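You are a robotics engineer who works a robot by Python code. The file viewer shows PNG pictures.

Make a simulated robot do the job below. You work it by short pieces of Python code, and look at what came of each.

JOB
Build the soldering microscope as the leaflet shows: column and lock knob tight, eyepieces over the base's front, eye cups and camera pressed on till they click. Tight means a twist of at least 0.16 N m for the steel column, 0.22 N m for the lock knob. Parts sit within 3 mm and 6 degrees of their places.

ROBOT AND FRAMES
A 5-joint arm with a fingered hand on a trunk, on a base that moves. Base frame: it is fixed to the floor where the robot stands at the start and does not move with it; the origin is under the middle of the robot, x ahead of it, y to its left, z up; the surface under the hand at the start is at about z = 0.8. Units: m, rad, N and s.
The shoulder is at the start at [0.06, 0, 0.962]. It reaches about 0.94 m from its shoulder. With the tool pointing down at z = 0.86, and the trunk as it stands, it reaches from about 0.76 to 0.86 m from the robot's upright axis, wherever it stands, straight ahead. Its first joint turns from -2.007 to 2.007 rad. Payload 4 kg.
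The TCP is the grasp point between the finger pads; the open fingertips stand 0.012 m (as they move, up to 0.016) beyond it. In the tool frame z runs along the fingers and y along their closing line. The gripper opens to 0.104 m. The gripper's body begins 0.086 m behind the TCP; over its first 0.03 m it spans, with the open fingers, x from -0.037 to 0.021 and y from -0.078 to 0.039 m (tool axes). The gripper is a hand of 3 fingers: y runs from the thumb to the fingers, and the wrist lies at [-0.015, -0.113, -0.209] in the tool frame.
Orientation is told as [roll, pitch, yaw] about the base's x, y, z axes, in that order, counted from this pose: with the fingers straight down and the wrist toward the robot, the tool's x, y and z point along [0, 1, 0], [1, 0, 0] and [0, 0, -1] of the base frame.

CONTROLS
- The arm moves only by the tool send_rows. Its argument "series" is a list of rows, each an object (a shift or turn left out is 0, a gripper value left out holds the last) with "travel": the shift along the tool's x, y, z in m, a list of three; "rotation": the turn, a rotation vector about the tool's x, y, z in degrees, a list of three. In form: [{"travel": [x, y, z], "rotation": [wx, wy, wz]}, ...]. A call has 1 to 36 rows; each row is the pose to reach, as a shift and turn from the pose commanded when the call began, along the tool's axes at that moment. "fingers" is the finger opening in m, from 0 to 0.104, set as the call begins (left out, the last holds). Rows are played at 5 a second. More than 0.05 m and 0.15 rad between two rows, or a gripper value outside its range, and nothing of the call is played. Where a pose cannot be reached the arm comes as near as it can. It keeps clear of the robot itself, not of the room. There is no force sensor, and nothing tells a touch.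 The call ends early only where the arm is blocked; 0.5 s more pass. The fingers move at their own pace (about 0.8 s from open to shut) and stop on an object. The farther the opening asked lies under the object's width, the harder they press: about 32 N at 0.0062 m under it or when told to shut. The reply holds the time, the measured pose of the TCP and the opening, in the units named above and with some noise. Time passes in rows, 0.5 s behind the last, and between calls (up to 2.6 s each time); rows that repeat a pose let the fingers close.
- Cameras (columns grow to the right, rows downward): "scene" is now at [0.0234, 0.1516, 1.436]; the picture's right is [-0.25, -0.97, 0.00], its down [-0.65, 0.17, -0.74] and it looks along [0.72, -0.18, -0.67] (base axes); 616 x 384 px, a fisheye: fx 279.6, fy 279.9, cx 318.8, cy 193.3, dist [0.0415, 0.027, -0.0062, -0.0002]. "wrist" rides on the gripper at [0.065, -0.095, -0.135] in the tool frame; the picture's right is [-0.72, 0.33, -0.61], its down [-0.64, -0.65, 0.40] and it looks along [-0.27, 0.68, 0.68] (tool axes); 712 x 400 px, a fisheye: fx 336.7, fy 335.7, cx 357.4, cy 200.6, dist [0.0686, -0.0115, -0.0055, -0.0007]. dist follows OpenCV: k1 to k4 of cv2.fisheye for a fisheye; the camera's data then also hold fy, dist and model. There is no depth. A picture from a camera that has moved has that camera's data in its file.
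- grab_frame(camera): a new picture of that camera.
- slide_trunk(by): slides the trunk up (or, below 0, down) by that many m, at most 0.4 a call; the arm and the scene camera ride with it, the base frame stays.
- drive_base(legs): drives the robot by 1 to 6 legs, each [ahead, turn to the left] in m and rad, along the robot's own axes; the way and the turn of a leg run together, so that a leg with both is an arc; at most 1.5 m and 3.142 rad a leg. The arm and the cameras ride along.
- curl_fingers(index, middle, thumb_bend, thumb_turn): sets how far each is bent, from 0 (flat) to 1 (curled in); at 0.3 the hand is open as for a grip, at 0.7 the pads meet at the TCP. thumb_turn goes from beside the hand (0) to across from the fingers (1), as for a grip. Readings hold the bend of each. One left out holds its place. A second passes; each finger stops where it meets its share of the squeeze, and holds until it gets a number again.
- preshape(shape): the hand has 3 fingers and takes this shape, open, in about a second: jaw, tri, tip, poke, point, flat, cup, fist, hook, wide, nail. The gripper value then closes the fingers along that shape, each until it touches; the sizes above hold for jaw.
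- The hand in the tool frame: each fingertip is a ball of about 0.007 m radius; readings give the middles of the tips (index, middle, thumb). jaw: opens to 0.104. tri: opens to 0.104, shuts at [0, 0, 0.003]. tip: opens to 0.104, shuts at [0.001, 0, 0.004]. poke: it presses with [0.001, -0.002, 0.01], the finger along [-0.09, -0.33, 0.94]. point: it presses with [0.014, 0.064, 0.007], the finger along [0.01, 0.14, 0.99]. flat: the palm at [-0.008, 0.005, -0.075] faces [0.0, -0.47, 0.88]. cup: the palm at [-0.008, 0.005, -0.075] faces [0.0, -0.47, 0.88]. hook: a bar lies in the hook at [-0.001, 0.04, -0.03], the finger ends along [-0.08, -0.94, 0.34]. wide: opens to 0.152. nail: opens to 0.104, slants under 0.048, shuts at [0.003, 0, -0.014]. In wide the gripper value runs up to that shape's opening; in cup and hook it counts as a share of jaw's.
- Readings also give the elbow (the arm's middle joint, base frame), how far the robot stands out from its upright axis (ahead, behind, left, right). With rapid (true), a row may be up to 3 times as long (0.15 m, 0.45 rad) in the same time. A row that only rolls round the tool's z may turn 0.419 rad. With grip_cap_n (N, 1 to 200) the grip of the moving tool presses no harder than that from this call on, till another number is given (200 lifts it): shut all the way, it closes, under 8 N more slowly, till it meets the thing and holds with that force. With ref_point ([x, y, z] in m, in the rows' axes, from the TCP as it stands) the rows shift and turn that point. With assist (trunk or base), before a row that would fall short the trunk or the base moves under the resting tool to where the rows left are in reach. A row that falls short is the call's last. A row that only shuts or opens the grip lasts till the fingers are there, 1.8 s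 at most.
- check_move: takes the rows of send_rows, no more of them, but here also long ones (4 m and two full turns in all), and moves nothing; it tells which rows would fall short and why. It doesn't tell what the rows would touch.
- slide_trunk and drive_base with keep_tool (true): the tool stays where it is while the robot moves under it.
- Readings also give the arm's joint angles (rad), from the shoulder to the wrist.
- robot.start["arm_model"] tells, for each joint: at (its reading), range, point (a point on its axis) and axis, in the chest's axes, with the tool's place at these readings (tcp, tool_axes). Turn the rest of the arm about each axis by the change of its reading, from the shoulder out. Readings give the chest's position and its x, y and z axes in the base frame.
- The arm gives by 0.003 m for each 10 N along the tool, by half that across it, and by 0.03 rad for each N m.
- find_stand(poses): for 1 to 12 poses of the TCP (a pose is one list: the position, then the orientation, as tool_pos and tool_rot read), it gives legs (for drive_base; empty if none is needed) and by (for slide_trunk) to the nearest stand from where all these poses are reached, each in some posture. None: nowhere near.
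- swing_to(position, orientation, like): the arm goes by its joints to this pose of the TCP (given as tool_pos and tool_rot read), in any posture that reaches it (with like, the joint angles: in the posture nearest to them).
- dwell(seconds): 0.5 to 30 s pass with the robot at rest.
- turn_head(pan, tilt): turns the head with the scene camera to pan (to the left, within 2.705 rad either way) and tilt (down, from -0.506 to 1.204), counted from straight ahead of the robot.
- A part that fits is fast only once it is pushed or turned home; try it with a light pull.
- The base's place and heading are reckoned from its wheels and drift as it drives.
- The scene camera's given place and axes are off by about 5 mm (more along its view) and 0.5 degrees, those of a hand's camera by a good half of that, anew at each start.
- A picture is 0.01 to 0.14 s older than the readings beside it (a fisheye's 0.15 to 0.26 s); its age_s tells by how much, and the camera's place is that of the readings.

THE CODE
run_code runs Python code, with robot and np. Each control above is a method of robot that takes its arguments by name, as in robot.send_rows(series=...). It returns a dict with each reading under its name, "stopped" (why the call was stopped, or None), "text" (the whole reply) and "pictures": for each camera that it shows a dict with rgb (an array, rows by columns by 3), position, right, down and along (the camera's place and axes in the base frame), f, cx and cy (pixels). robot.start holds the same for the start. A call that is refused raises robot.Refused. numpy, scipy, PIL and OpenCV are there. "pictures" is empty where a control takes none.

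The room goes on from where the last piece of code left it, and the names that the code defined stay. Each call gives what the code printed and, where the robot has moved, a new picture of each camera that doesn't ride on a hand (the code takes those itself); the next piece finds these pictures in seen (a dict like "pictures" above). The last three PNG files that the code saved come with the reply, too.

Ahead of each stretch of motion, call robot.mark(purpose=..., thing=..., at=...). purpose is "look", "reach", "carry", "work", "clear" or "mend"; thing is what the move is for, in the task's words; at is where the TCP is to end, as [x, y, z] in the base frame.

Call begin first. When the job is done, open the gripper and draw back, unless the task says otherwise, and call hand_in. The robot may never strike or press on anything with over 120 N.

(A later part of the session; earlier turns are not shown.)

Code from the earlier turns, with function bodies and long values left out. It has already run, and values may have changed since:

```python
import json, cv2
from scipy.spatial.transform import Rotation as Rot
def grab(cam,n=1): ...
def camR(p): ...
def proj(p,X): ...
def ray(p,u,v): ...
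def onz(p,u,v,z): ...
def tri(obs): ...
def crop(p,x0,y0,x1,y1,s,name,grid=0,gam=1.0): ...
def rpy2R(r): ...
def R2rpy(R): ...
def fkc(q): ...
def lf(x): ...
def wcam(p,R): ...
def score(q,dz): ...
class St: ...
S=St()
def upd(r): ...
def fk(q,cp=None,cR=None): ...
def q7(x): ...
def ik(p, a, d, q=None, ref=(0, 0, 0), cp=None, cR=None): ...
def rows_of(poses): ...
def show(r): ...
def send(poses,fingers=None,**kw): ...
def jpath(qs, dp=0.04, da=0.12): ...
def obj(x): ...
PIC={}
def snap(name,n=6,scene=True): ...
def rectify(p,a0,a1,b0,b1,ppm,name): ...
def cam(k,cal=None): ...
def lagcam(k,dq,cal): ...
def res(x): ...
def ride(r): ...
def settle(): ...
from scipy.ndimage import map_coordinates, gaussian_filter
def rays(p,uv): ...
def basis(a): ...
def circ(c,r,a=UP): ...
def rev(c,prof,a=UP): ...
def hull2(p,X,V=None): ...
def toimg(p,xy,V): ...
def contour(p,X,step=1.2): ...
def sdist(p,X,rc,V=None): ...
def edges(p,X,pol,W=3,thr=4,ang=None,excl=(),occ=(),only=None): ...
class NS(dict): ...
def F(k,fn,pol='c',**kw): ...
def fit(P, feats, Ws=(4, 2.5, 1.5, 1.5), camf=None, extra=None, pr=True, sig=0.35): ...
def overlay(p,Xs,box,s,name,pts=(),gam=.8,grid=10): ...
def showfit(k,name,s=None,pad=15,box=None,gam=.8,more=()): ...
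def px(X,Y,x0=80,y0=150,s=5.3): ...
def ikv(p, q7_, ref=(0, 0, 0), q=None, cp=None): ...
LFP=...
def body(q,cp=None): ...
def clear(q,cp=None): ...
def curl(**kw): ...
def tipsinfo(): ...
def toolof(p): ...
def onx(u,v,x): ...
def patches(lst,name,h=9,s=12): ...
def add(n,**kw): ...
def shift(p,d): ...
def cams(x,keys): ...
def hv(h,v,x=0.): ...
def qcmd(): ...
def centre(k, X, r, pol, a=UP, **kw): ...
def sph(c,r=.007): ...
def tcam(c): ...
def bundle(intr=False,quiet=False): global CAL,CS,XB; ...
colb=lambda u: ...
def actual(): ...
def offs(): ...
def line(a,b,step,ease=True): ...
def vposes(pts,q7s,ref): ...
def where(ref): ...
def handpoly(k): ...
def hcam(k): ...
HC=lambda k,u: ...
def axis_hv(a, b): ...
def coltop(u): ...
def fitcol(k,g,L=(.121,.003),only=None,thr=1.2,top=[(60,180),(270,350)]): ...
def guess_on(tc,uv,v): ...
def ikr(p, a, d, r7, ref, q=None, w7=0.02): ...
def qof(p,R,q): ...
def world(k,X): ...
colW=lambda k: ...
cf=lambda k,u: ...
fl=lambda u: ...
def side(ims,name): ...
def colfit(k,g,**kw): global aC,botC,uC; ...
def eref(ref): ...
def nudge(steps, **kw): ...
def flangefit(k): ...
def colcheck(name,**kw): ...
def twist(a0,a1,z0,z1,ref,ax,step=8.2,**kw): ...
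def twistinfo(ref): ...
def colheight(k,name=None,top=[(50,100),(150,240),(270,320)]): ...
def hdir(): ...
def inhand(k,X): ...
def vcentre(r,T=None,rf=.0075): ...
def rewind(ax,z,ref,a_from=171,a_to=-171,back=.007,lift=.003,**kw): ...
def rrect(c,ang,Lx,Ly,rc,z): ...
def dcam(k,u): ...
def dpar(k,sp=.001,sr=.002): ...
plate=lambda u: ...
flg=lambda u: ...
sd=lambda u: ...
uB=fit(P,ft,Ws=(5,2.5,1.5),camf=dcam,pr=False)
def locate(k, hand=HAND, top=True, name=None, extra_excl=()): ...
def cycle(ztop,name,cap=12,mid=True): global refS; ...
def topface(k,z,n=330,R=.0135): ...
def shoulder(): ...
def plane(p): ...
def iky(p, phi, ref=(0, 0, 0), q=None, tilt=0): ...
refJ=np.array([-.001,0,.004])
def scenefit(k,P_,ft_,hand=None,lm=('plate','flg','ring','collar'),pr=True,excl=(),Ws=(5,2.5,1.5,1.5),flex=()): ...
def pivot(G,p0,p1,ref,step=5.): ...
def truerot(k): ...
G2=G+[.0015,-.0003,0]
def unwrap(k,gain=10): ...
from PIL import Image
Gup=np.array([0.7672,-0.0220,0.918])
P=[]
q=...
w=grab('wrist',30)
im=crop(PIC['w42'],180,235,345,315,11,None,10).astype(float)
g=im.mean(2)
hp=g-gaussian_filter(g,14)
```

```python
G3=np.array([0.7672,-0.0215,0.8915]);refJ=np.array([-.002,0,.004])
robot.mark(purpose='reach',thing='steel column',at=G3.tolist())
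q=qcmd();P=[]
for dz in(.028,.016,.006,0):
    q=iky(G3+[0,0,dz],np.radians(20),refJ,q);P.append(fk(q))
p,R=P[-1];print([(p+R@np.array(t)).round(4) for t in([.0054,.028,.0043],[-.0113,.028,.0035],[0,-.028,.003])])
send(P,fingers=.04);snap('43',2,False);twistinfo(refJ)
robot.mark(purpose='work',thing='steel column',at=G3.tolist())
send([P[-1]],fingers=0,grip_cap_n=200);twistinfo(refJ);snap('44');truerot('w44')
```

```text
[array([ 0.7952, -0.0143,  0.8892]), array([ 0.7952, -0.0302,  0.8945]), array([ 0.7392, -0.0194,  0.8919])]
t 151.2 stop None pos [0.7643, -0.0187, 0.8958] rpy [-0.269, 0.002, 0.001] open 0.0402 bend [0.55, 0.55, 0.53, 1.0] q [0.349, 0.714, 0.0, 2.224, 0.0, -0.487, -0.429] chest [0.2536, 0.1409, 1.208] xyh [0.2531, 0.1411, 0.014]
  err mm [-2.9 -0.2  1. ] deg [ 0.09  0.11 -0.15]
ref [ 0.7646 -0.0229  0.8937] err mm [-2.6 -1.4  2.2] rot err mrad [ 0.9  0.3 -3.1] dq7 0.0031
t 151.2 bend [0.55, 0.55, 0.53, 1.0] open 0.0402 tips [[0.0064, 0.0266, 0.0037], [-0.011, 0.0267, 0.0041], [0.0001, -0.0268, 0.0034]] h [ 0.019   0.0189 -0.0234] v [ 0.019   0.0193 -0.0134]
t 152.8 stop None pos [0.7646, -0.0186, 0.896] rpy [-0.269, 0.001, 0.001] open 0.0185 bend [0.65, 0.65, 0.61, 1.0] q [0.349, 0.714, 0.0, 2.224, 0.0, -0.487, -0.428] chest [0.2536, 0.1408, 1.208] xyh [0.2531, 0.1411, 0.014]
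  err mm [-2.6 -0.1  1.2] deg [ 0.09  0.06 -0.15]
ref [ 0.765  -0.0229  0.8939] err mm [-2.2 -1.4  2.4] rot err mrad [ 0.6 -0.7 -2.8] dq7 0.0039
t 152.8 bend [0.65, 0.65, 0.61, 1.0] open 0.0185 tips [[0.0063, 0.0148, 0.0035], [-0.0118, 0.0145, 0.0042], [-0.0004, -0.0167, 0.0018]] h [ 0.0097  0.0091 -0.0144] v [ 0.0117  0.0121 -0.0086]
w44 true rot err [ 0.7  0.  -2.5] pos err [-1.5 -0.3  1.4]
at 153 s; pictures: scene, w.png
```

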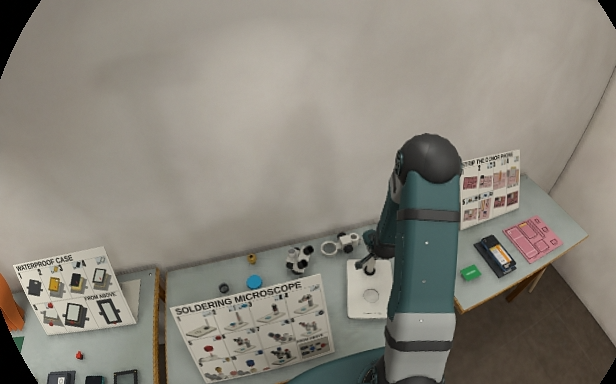

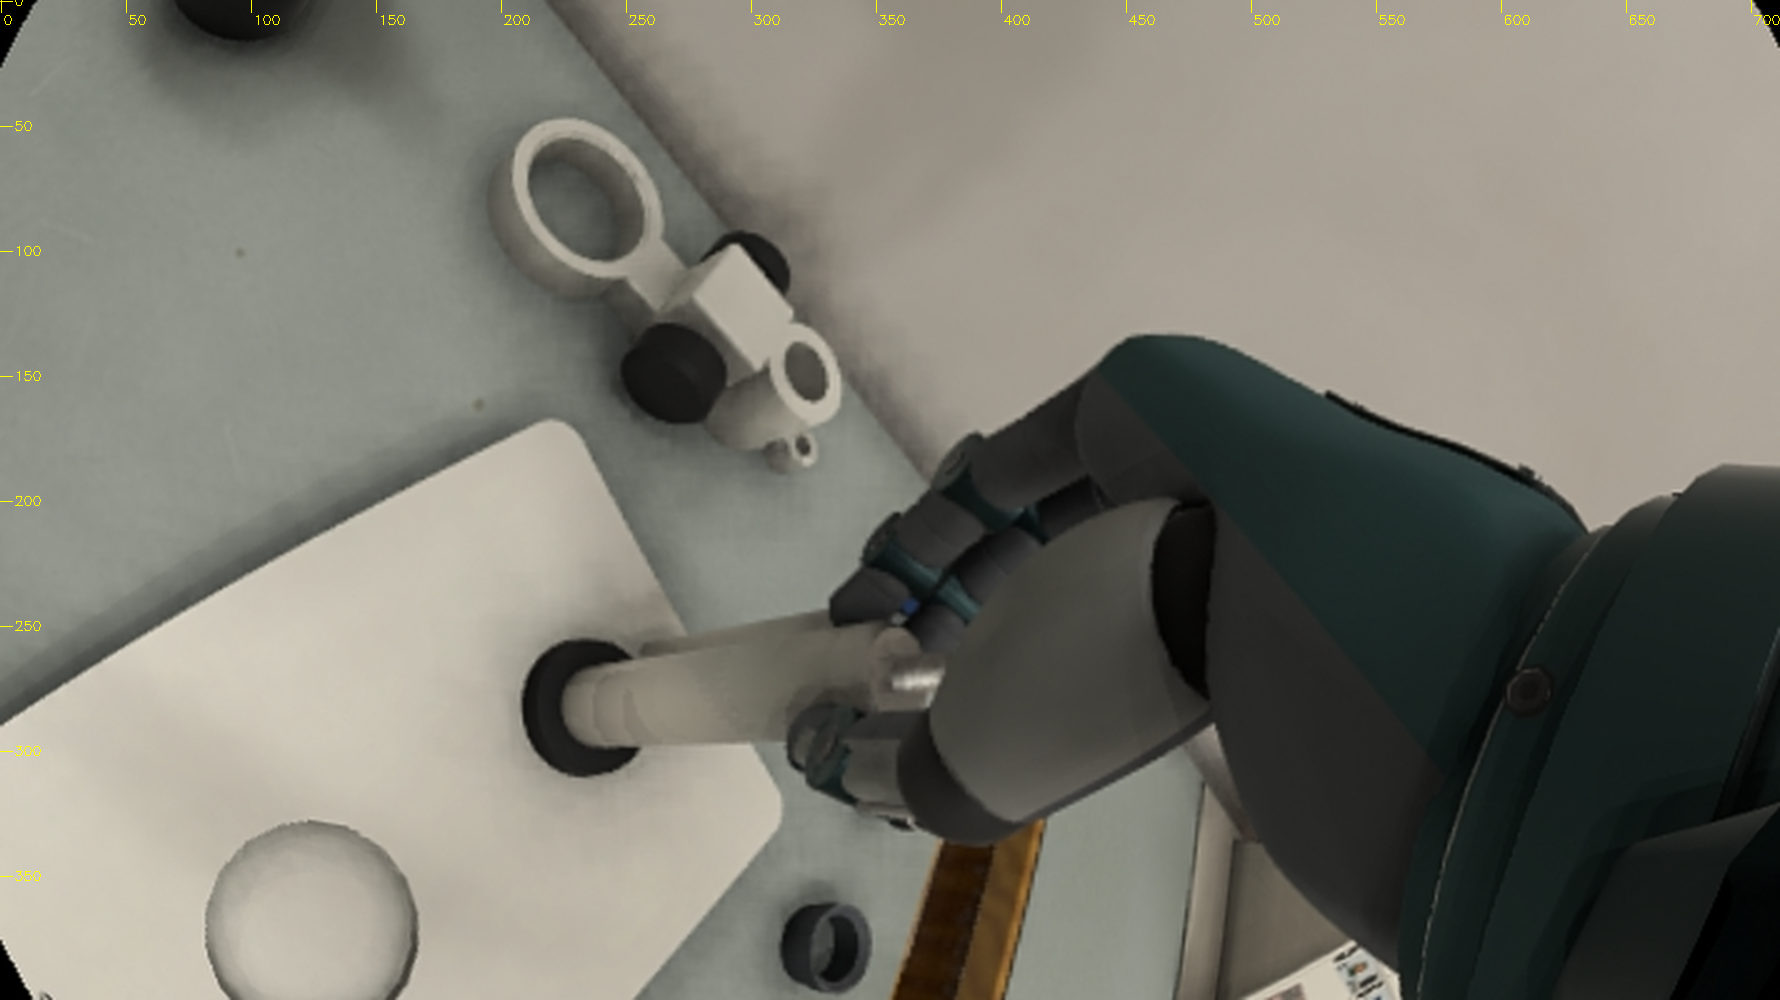

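```python
def qerr(n=1):
    print('q-qcmd mrad',((S.q-qcmd())*1000).round(1))
qerr()
pivot(G3,20,-12,refJ,4.6);twistinfo(refJ);qerr();snap('45',6,False);truerot('w45')
```

```text
q-qcmd mrad [-2.1 -1.   0.   4.7  0.  -1.6  3.9]
t 154.7 stop None pos [0.7677, -0.0155, 0.8968] rpy [0.125, -0.004, -0.548] open 0.0141 bend [0.7, 0.62, 0.62, 1.0] q [0.393, 0.717, 0.0, 2.218, 0.0, -0.452, 0.208] chest [0.2532, 0.1414, 1.2092] xyh [0.2532, 0.1411, 0.014]
  err mm [-0.3  4.7  1.1] deg [-0.23 -0.13  0.38]
ref [ 0.7648 -0.0166  0.8912] err mm [-2.4  4.9 -0.3] rot err mrad [-2.9 -1.   7.9] dq7 -0.0007
t 154.7 bend [0.7, 0.62, 0.62, 1.0] open 0.0141 tips [[0.0086, 0.009, 0.0023], [-0.012, 0.0172, 0.0038], [-0.007, -0.0138, 0.0011]] h [ 0.0058  0.0114 -0.0117] v [ 0.0073  0.0134 -0.0074]
q-qcmd mrad [ -9.6  -2.3   0.   10.3   0.  -10.   -0.7]
w45 true rot err [-9.9  5.5 22.2] pos err [-1.4  4.5  0.9]
at 155 s; pictures: scene, w.png
```

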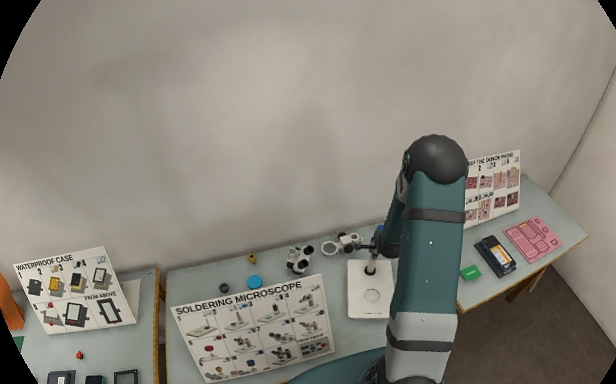

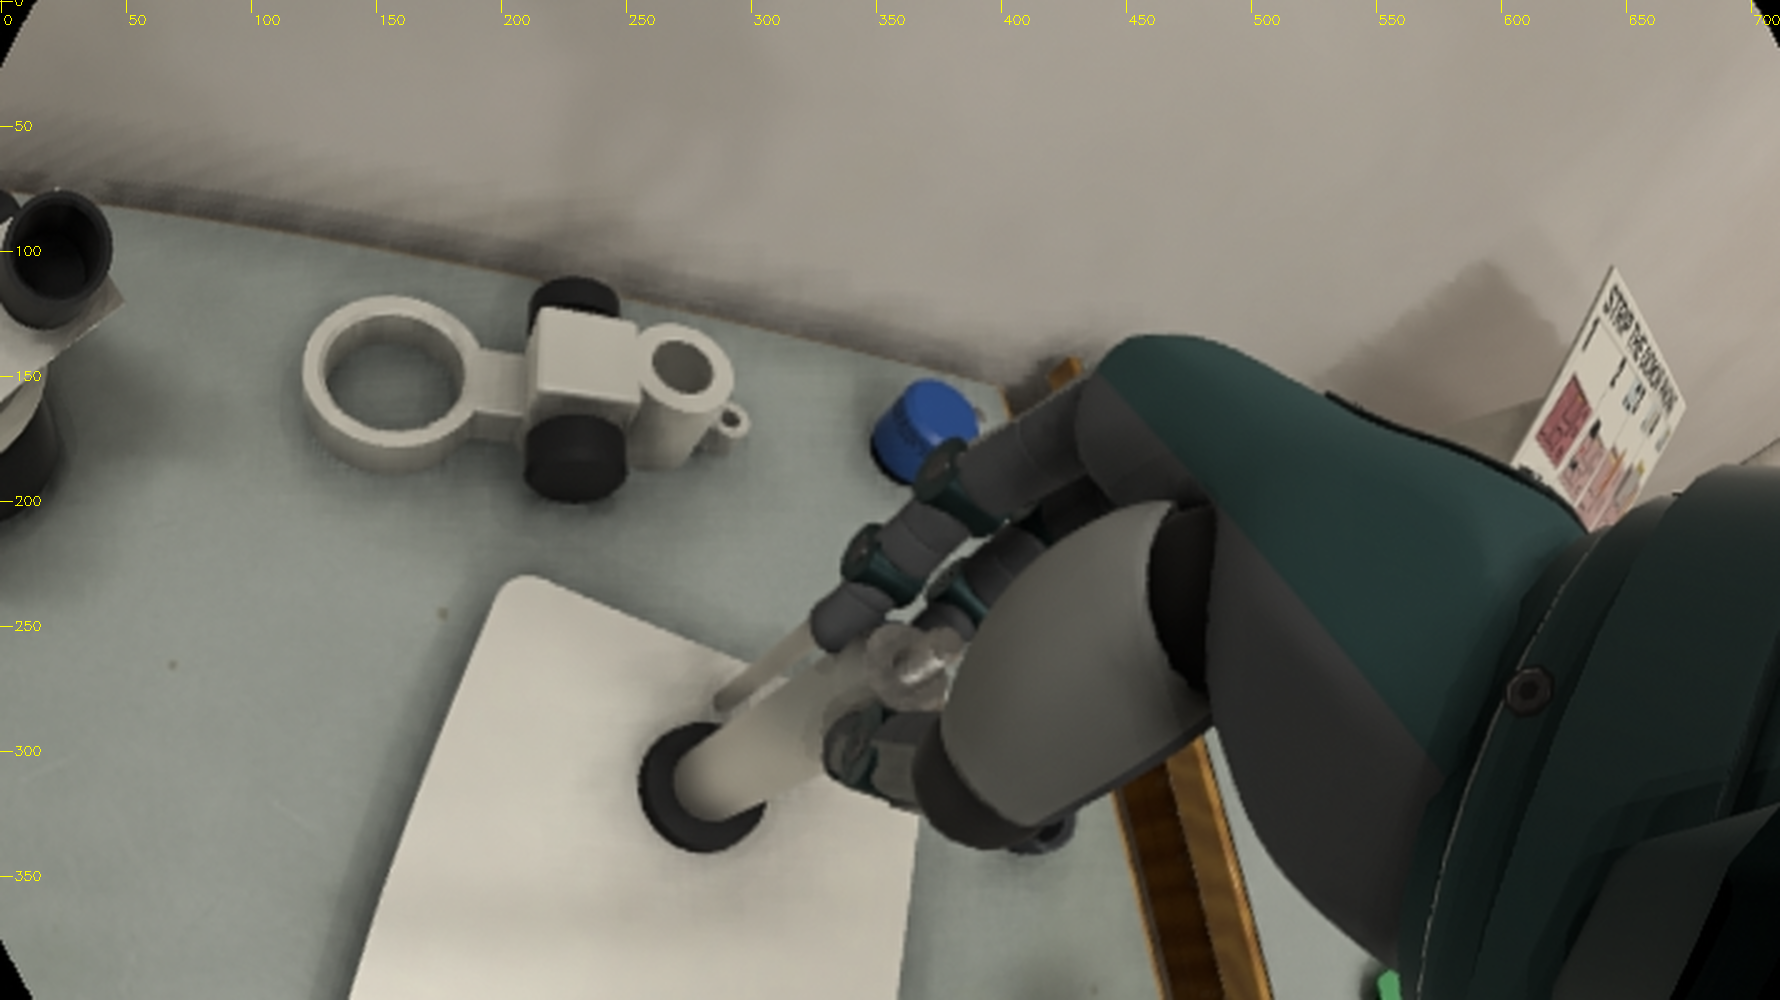

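```python
DN=np.array([0,0,-1.]);ZT=np.array([0,0,1.])
def ikd(p,ref=(0,0,0),q=None,lean=0.):
    # tool down (or leaning by lean rad, tips away from the robot), closing line in the arm's plane
    a=plane(p);d=np.array([np.cos(a)*np.sin(lean),np.sin(a)*np.sin(lean),-np.cos(lean)])
    q_,e=ik(p,ZT,d,S.q if q is None else q,ref)
    if e>3e-4: print('ikd short',e)
    return q_
PL=np.array([0.8213,0.4076,0.7685])
for lean in(0,-.1,-.2,-.3):
  for dz in(0,.05,.15):
    q=ikd(PL+[0,0,dz],[-.002,0,.004],lean=lean);print(lean,dz,q.round(2),clear(q))
print(LFP.shape,LFP.min(0),LFP.max(0))
```

```text
0 0 [-0.44  1.16  0.    1.71  0.   -0.37 -0.  ] leaflet 0.008 fore | wall 0.096 palm
0 0.05 [-0.44  1.02  0.    1.79  0.   -0.31 -0.  ] leaflet 0.027 fore | wall 0.096 palm
0 0.15 [-0.44  0.76  0.    1.89  0.   -0.16 -0.  ] leaflet 0.044 cam | wall 0.096 palm
-0.1 0 [-0.44  1.15  0.    1.64  0.   -0.2  -0.  ] leaflet 0.026 fore | wall 0.086 palm
-0.1 0.05 [-0.44  1.02  0.    1.72  0.   -0.15 -0.  ] leaflet 0.046 fore | wall 0.086 palm
-0.1 0.15 [-0.44  0.78  0.    1.82  0.    0.   -0.  ] leaflet 0.059 cam | wall 0.086 palm
-0.2 0 [-0.45  1.16  0.    1.56  0.   -0.03 -0.01] leaflet 0.042 fore | wall 0.077 palm
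-0.2 0.05 [-0.45  1.04  0.    1.64  0.    0.02 -0.01] leaflet 0.066 fore | wall 0.077 palm
-0.2 0.15 [-0.45  0.8   0.    1.73  0.    0.17 -0.01] leaflet 0.075 cam | wall 0.077 palm
-0.3 0 [-0.45  1.19  0.    1.47  0.    0.14 -0.01] leaflet 0.059 fore | wall 0.068 palm
-0.3 0.05 [-0.45  1.06  0.    1.54  0.    0.19 -0.01] leaflet 0.082 cam | wall 0.068 palm
-0.3 0.15 [-0.45  0.84  0.    1.63  0.    0.33 -0.01] leaflet 0.090 cam | wall 0.068 palm
(1408, 3) [0.481  0.187  0.7525] [0.66  0.621 1.02 ]
at 155 s; pictures: none, as the robot has not moved
```

```python
def armpts(k):
    w=PIC['w'+k];q=w['q'];xyh=w['xyh'];cR=Rot.from_euler('z',xyh[2]).as_matrix()
    p,R,pts=fkc(q);cp=w['tp']-cR@p
    return [cp+cR@x for x in pts]
ims=[]
for k in['1','2','5','6','8','9','11','12']:
    try:
        pts=armpts(k);c=cam('s'+k)
        print(k,PIC['w'+k]['q'].round(2),[x.round(3) for x in pts[1:5]])
        im=cv2.resize(c['rgb'],None,fx=1.5,fy=1.5,interpolation=cv2.INTER_CUBIC)
        uv=proj(c,np.array(pts[1:5]))*1.5
        cv2.polylines(im,[uv.astype(np.int32)],False,(255,0,0),1)
        for x in uv: cv2.circle(im,tuple(x.astype(int)),3,(255,255,0),-1)
        cv2.putText(im,k,(10,30),0,1,(0,255,0),2);ims.append(im)
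    except Exception as e: print(k,e)
Image.fromarray(np.vstack([np.hstack(ims[i:i+2]) for i in range(0,len(ims)-1,2)][:3])).save('a.png')
```

```text
1 [0.21 0.13 0.   1.62 0.   0.75 0.  ] [array([0.061, 0.001, 0.962]), array([ 0.139, -0.016,  1.294]), array([ 0.486, -0.091,  1.269]), array([ 0.528, -0.099,  1.213])]
2 [-0.14  0.2   0.    1.44  0.    0.71 -0.4 ] [array([ 0.06 , -0.   ,  0.963]), array([0.162, 0.015, 1.288]), array([0.515, 0.065, 1.303]), array([0.564, 0.072, 1.253])]
5 [-0.52 -0.1   0.    1.78  0.    0.54 -0.63] [array([0.314, 0.141, 1.21 ]), array([0.317, 0.143, 1.552]), array([0.624, 0.324, 1.549]), array([0.672, 0.353, 1.507])]
6 [-0.46  0.59  0.    1.6   0.    0.96  0.88] [array([0.315, 0.14 , 1.21 ]), array([0.511, 0.239, 1.471]), array([0.787, 0.38 , 1.296]), array([0.787, 0.38 , 1.226])]
8 [-0.51  0.7   0.    1.75  0.    0.69  0.79] [array([0.314, 0.142, 1.21 ]), array([0.528, 0.266, 1.445]), array([0.748, 0.394, 1.195]), array([0.748, 0.394, 1.125])]
9 [-0.51  0.89  0.    1.7   0.    0.55  0.79] [array([0.314, 0.14 , 1.209]), array([0.563, 0.283, 1.393]), array([0.751, 0.391, 1.11 ]), array([0.751, 0.391, 1.04 ])]
11 [-0.51  0.75  0.    1.75  0.    0.64  0.79] [array([0.315, 0.141, 1.209]), array([0.538, 0.271, 1.432]), array([0.747, 0.392, 1.169]), array([0.746, 0.392, 1.1  ])]
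12 [ 0.31  0.64  0.    1.64  0.    1.1  -2.98] [array([0.314, 0.141, 1.209]), array([0.536, 0.072, 1.459]), array([ 0.816, -0.014,  1.254]), array([ 0.799, -0.009,  1.186])]
at 155 s; pictures: a.png
```

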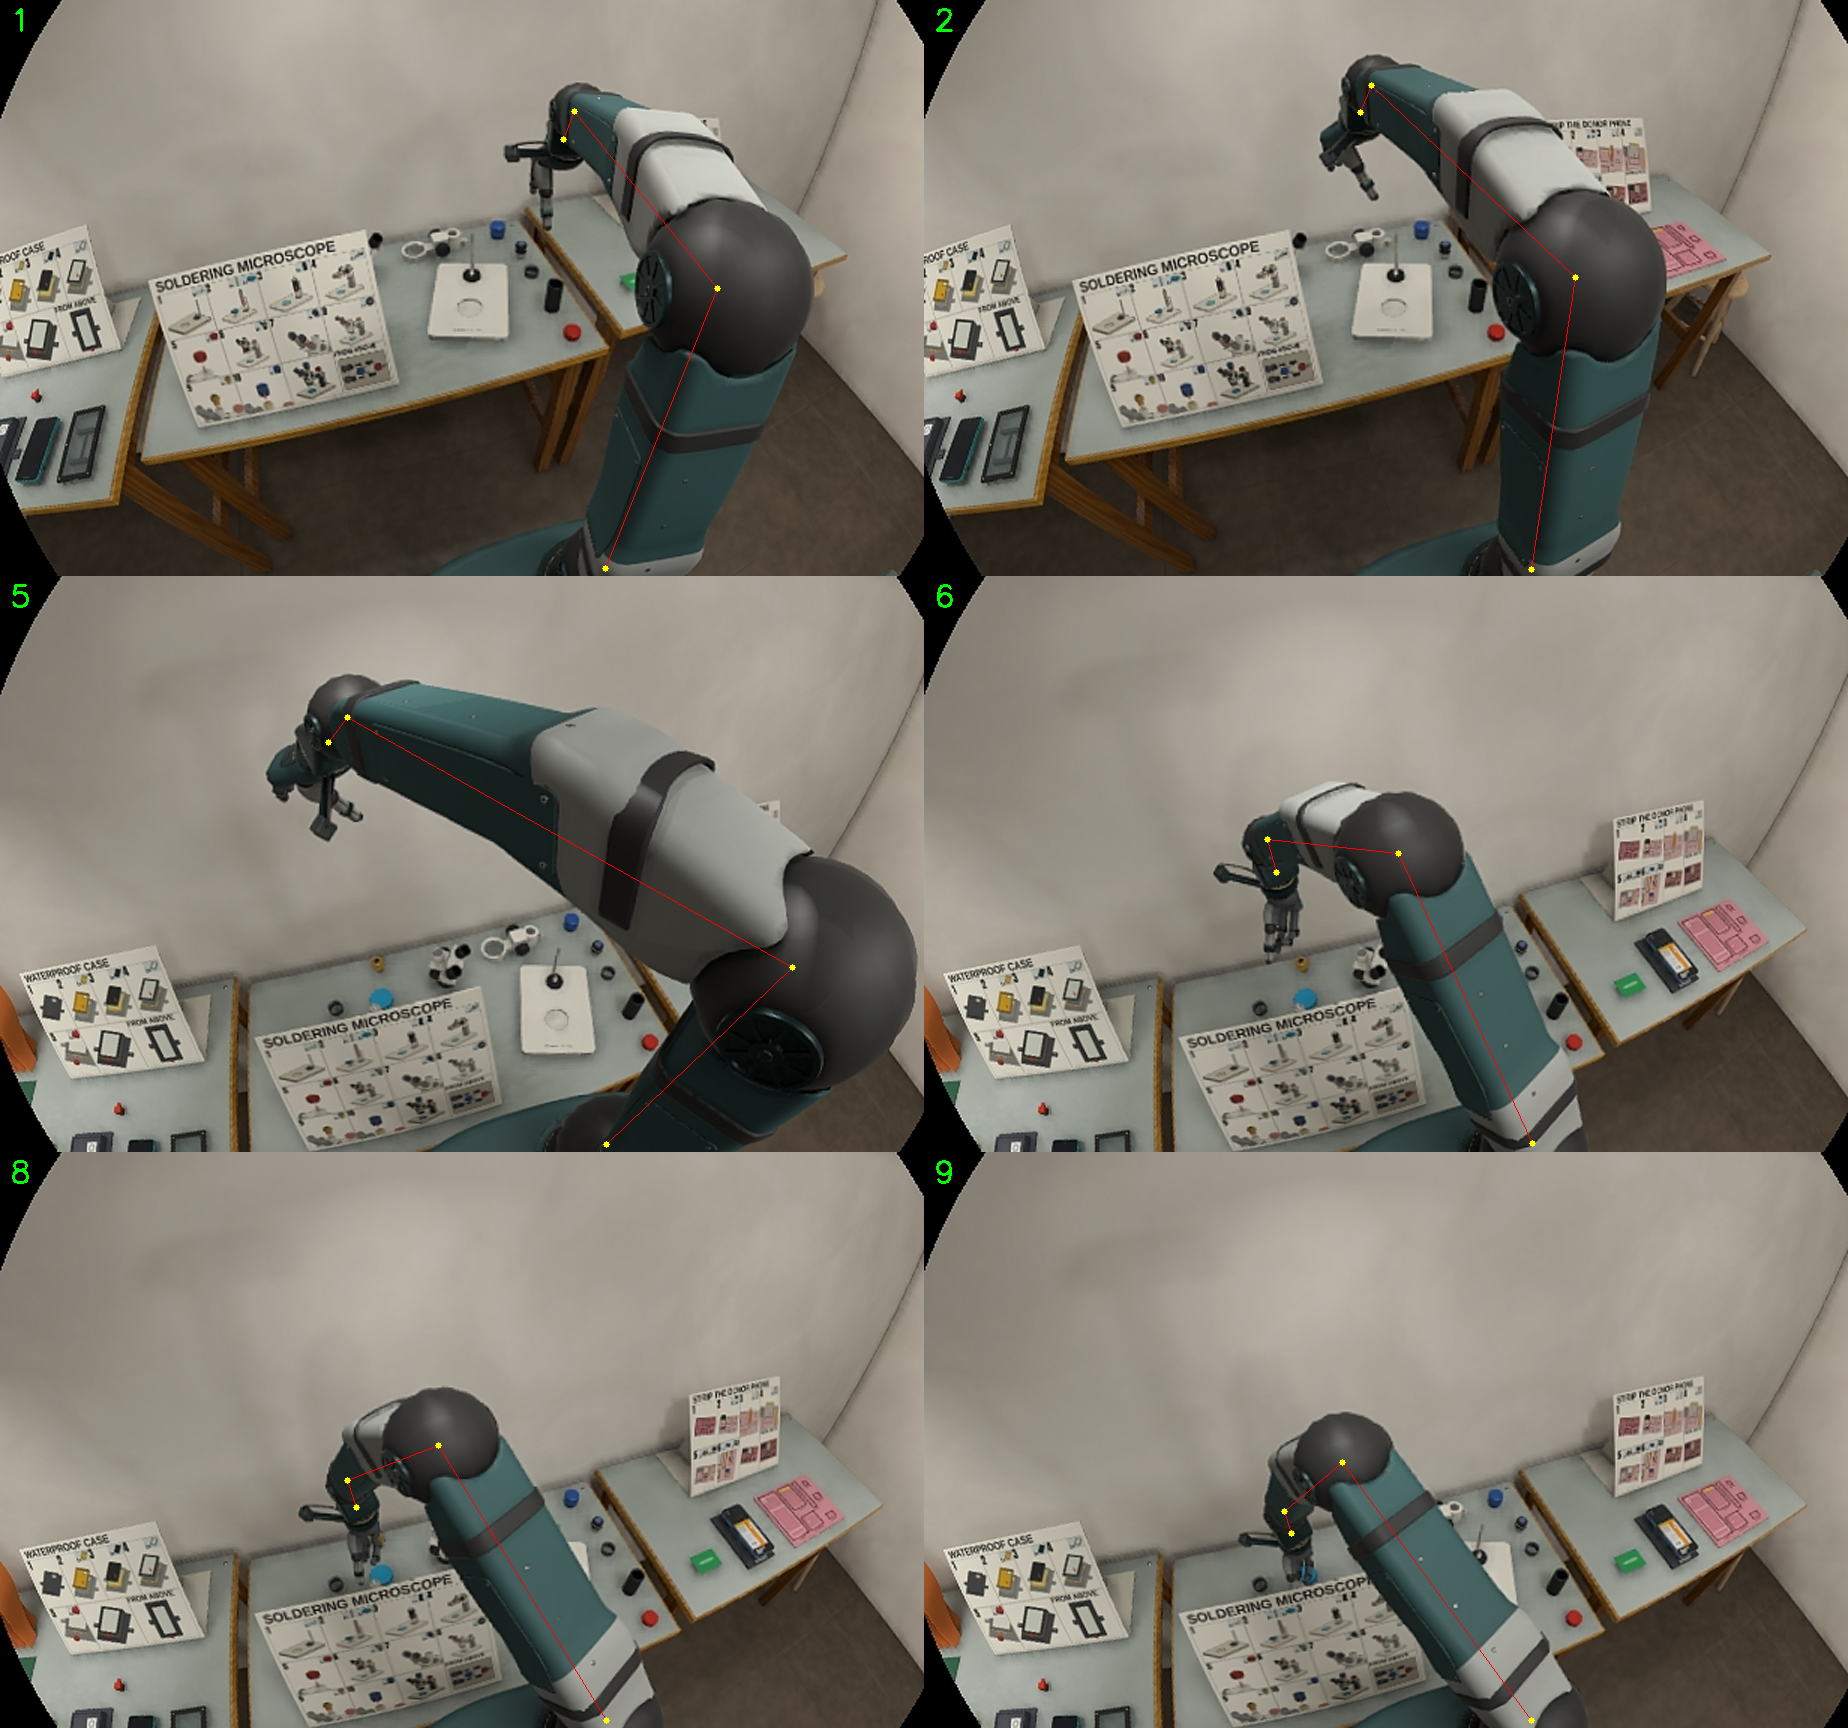

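```python
TLc=np.array([0.626,0.615,1.027]);TRc=np.array([0.654,0.195,1.027])
ims=[]
for k in['w5','w6','w7','w8','w11','w12']:
    c=cam(k);im=cv2.resize(c['rgb'],None,fx=1.3,fy=1.3,interpolation=cv2.INTER_CUBIC)
    uv=proj(c,np.linspace(TLc,TRc,30))*1.3
    for x in uv: cv2.circle(im,tuple(x.astype(int)),2,(255,0,0),-1)
    cv2.putText(im,k,(10,30),0,1,(0,255,0),2);ims.append(im);print(k,c['position'].round(3))
Image.fromarray(np.vstack([np.hstack(ims[i:i+2]) for i in range(0,6,2)])).save('a.png')
```

```text
w5 [0.605 0.37  1.455]
w6 [0.792 0.466 1.232]
w7 [0.792 0.466 1.232]
w8 [0.742 0.478 1.131]
w11 [0.741 0.478 1.107]
w12 [ 0.788 -0.098  1.189]
at 155 s; pictures: a.png
```

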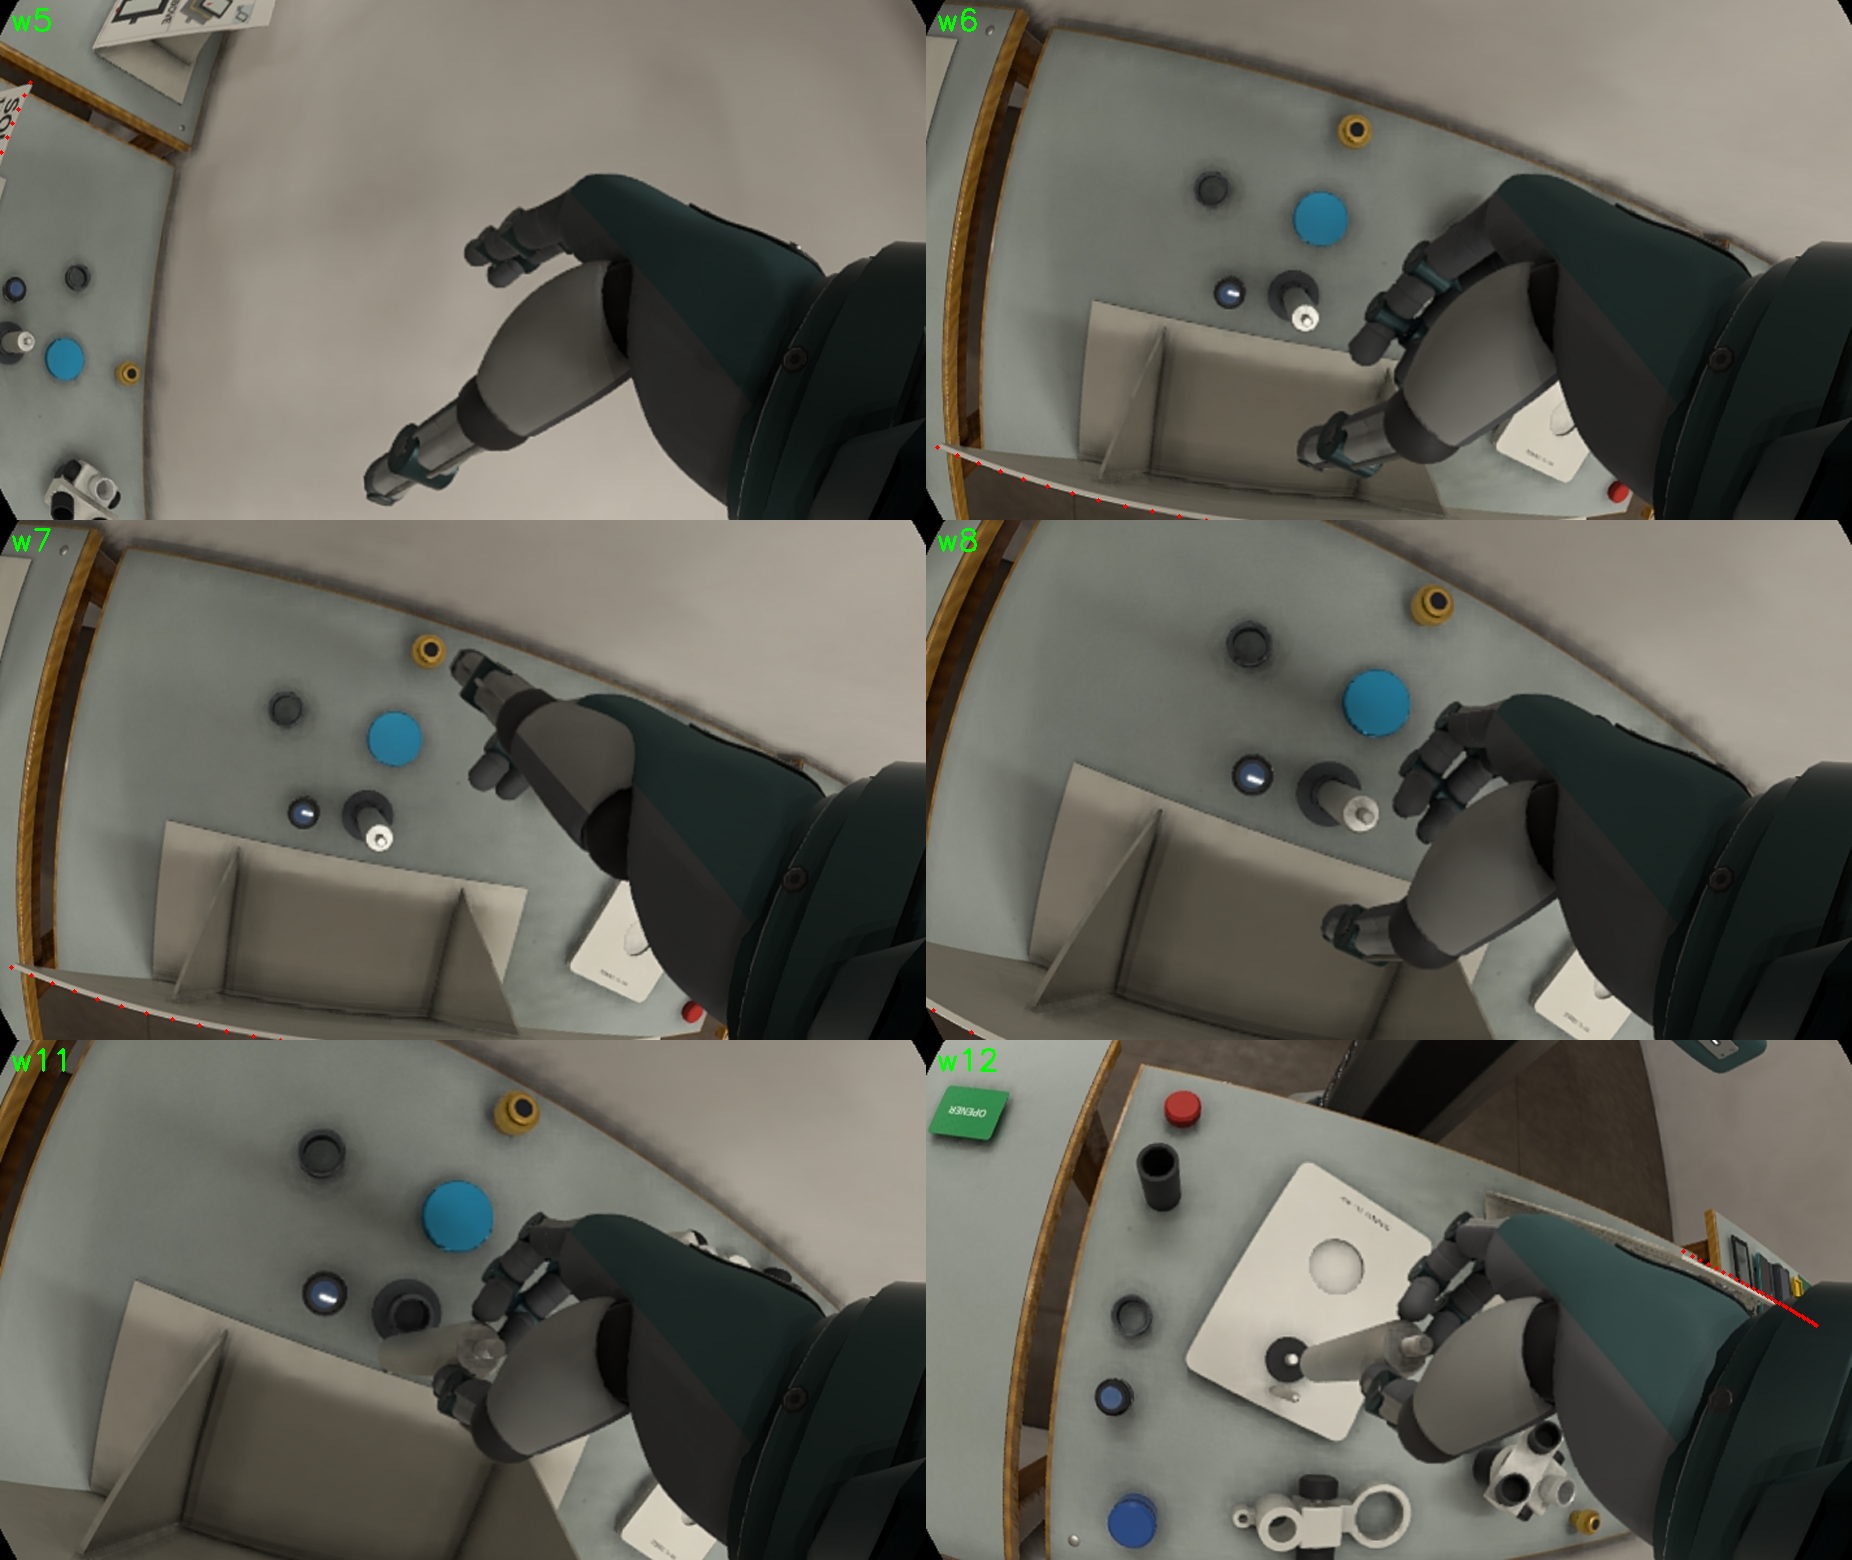

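```python
EB=np.linspace(TLc,TRc,200)+[.0045,0,-.0025]
def gap(q,cp=None):
    cp=S.cp if cp is None else cp;p,R,pts=fkc(q);pts=[cp+S.cR@x for x in pts]
    seg=lambda a,b:np.linalg.norm(np.linspace(a,b,60)[:,None]-EB[None],axis=2).min()
    return 'joint %s fore %.4f neck %.4f'%(pts[3].round(4),seg(pts[2],pts[3]),seg(pts[3],pts[4]))
for lean in(0,-.03,-.06,-.1):
    q=ikd(PL,[-.002,0,.004],lean=lean);print(lean,gap(q),gap(ikd(PL,[-.002,0,.004],lean=lean),S.cp))
print(gap(ikd(PL+[0,0,.03],[-.002,0,.004])))
# wrist ball and forearm size from scene picture 5
pts=armpts('5');c=cam('s5')
im=overlay(c,[sph(pts[3],.036),sph(pts[3],.042),sph(pts[3]*.85+pts[2]*.15,.04)],(160,50,340,190),6,None)
pts=armpts('1');c=cam('s1')
im2=overlay(c,[sph(pts[3],.036),sph(pts[3],.042),sph(pts[3]*.85+pts[2]*.15,.04)],(330,40,450,160),7,None)
side([im,im2],'a.png')
pl=lambda u:rev([u.x,u.y,0],[(.7605,u.r),(u.z,u.r)])
u=fit(dict(x=(.8213,.003),y=(.4076,.003),z=(.7715,.004),r=(.0287,.001)),[F(k,pl,[-1,.2,.6]) for k in('w5','w6','w7','w8','w11','s42')],Ws=(2.5,1.5))
side([showfit(k,None,12,8) for k in('w8','w11','s42')],'b.png')
```

```text
0 joint [0.7253 0.3457 0.9817] fore 0.0568 neck 0.0878 joint [0.7253 0.3457 0.9817] fore 0.0568 neck 0.0878
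-0.03 joint [0.7311 0.3486 0.985 ] fore 0.0623 neck 0.0916 joint [0.7311 0.3486 0.985 ] fore 0.0623 neck 0.0916
-0.06 joint [0.737  0.3515 0.9881] fore 0.0678 neck 0.0959 joint [0.737  0.3515 0.9881] fore 0.0678 neck 0.0959
-0.1 joint [0.7449 0.3555 0.992 ] fore 0.0750 neck 0.1022 joint [0.7449 0.3555 0.992 ] fore 0.0750 neck 0.1022
joint [0.7253 0.3457 1.0117] fore 0.0662 neck 0.0778
x=0.8216(0.1)  y=0.4074(0.1)  z=0.7703(0.6)  r=0.0288(0.1)
  fit: w5:71/0.27 w6:109/0.20 w7:109/0.17 w8:135/0.15 w11:144/0.41 s42:39/0.15
at 155 s; pictures: a.png, b.png
```

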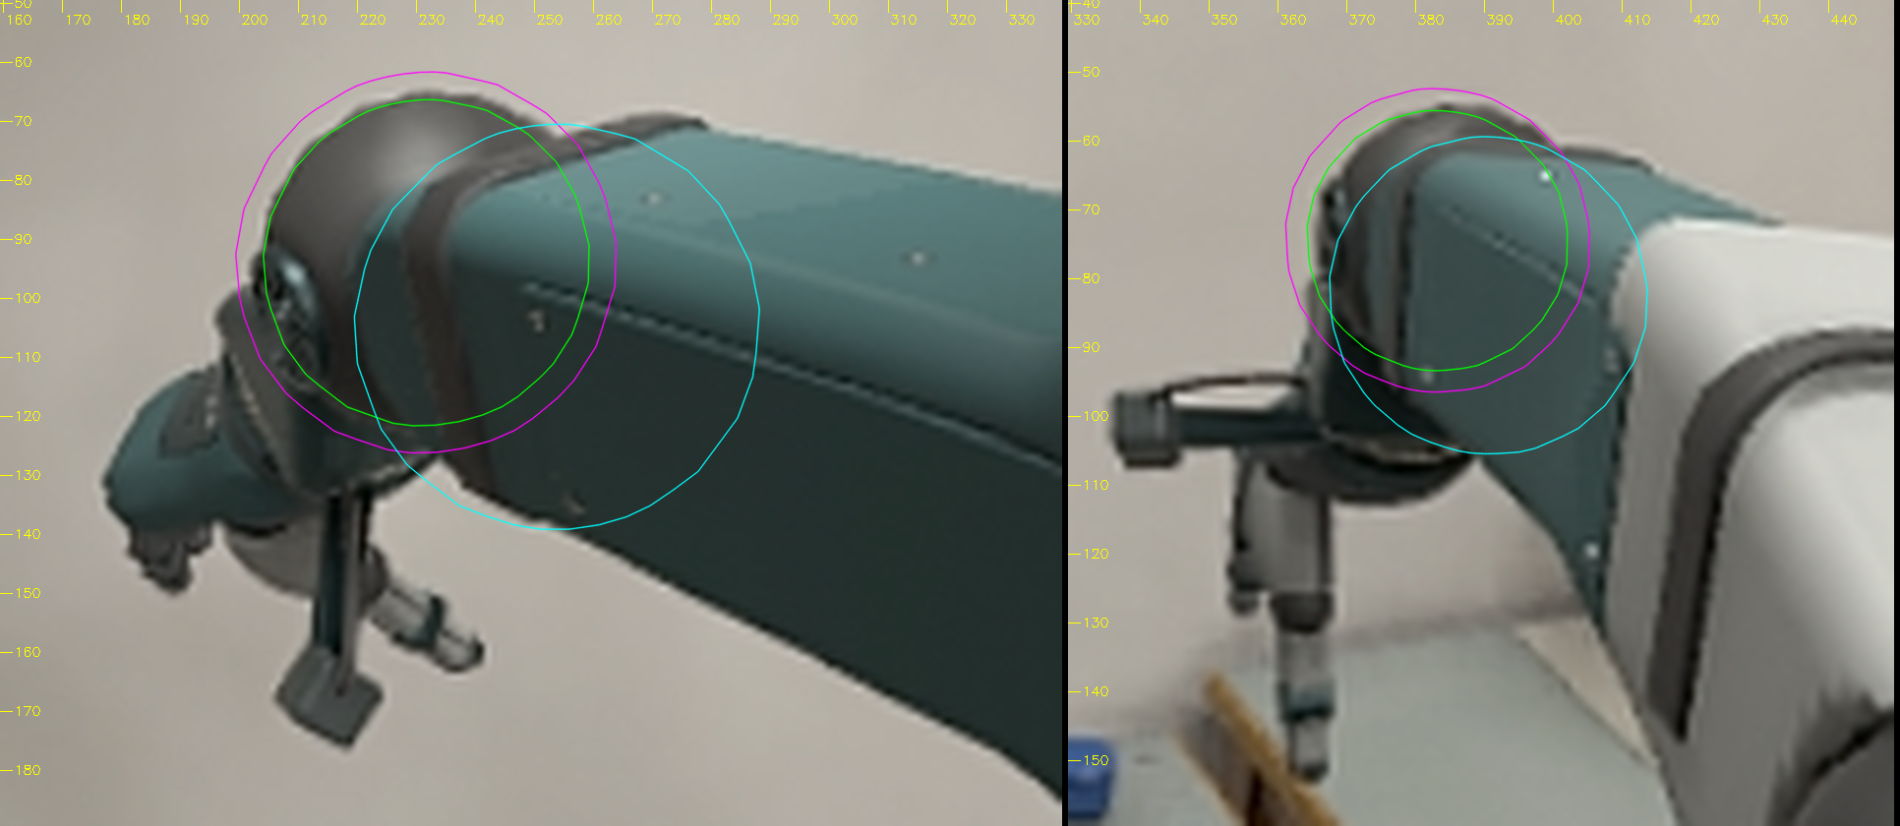

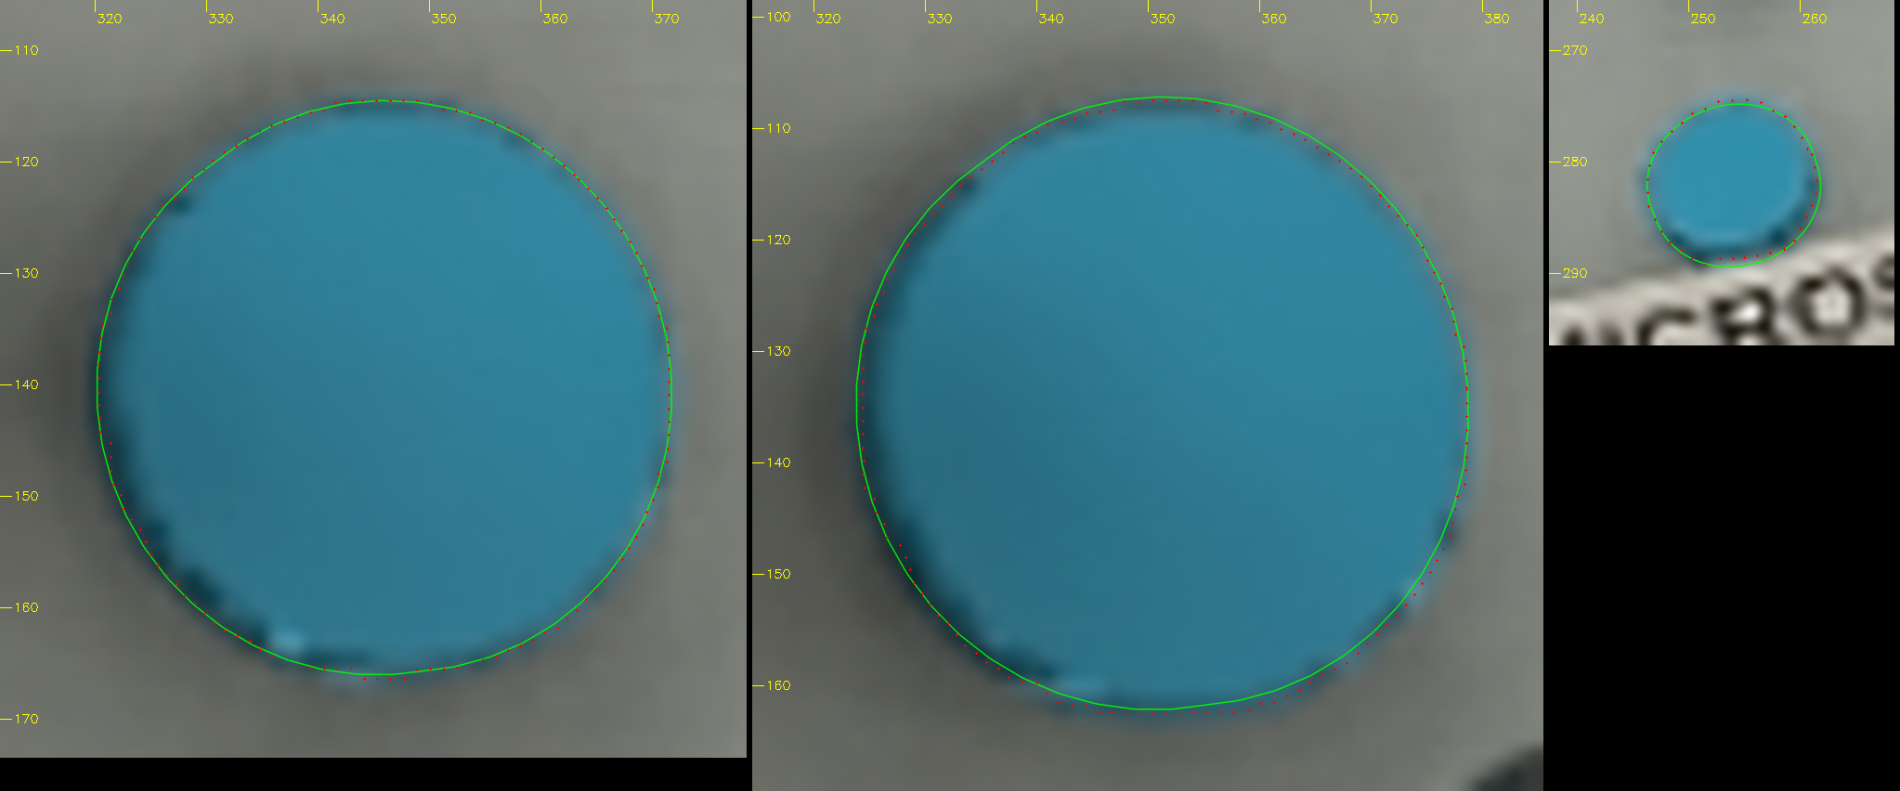

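```python
refP=np.array([-.002,0,.004])
PL=np.array([0.8216,0.4074,0.7680])
q0=qcmd()
W=[q0,iky(G3+[0,0,.012],np.radians(-12),refP,q0),iky(G3+[0,0,.05],np.radians(-9),refP,q0),ikd([.80,.06,.975],refP,q0),ikd([.85,.22,.97],refP,q0,-.1),ikd([.835,.37,.91],refP,q0,-.08),ikd(PL+[0,0,.055],refP,q0,-.02)]
P=jpath(W)
q=q0
for p,R in P: q=qof(p,R,q);print(p.round(3),clear(q))
```

```text
[ 0.768 -0.02   0.915] leaflet 0.114 cam | wall 0.192 palm
[ 0.769 -0.018  0.951] leaflet 0.122 cam | wall 0.187 palm
[0.781 0.006 0.966] leaflet 0.113 cam | wall 0.170 palm
[0.794 0.039 0.976] leaflet 0.101 cam | wall 0.153 palm
[0.804 0.077 0.979] leaflet 0.093 cam | wall 0.137 palm
[0.817 0.114 0.98 ] leaflet 0.096 cam | wall 0.118 palm
[0.831 0.151 0.98 ] leaflet 0.107 cam | wall 0.097 palm
[0.844 0.189 0.978] leaflet 0.115 cam | wall 0.080 palm
[0.851 0.227 0.973] leaflet 0.116 cam | wall 0.069 palm
[0.852 0.266 0.965] leaflet 0.110 cam | wall 0.066 palm
[0.849 0.304 0.954] leaflet 0.099 cam | wall 0.066 palm
[0.843 0.34  0.938] leaflet 0.084 cam | wall 0.071 palm
[0.835 0.371 0.915] leaflet 0.065 cam | wall 0.076 palm
[0.829 0.392 0.883] leaflet 0.050 cam | wall 0.082 palm
[0.824 0.406 0.846] leaflet 0.045 fore | wall 0.089 palm
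[0.821 0.409 0.827] leaflet 0.033 fore | wall 0.093 palm
at 155 s; pictures: none, as the robot has not moved
```

```python
robot.mark(purpose='clear',thing='steel column',at=P[1][0].tolist())
send([(S.Cp+[0,0,.001],S.CR),(S.Cp+[0,0,.003],S.CR)],fingers=.078)
robot.mark(purpose='reach',thing='stage plate',at=(PL+[0,0,.004]).tolist())
send(P);settle();snap('46');twistinfo(refP)
```

```text
t 155.6 stop None pos [0.7665, -0.0198, 0.8997] rpy [0.131, 0.0, -0.559] open 0.0542 bend [0.48, 0.47, 0.51, 1.0] q [0.398, 0.709, 0.0, 2.22, 0.0, -0.443, 0.215] chest [0.2535, 0.1407, 1.2085] xyh [0.2531, 0.1411, 0.013]
  err mm [-1.5  0.4  1. ] deg [ 0.19 -0.12 -0.25]
t 159.3 stop None pos [0.819, 0.4132, 0.8296] rpy [0.004, 0.022, 0.461] open 0.0776 bend [0.4, 0.4, 0.4, 0.99] q [-0.454, 1.002, 0.0, 1.782, 0.0, -0.267, 0.005] chest [0.2535, 0.141, 1.2085] xyh [0.2531, 0.1411, 0.014]
  err mm [-1.8  4.   2.6] deg [0.18 0.22 0.13]
ref [0.8191 0.4105 0.8249] err mm [-2.5  3.1  1.9] rot err mrad [1.1 3.8 1.8] dq7 0.0071
t 159.8 bend [0.4, 0.4, 0.4, 0.99] open 0.0776 tips [[0.0062, 0.046, 0.003], [-0.0112, 0.0462, 0.004], [-0.0003, -0.0472, 0.0018]] h [ 0.0349  0.0345 -0.0388] v [ 0.0301  0.031  -0.027 ]
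at 160 s; pictures: scene, w.png
```

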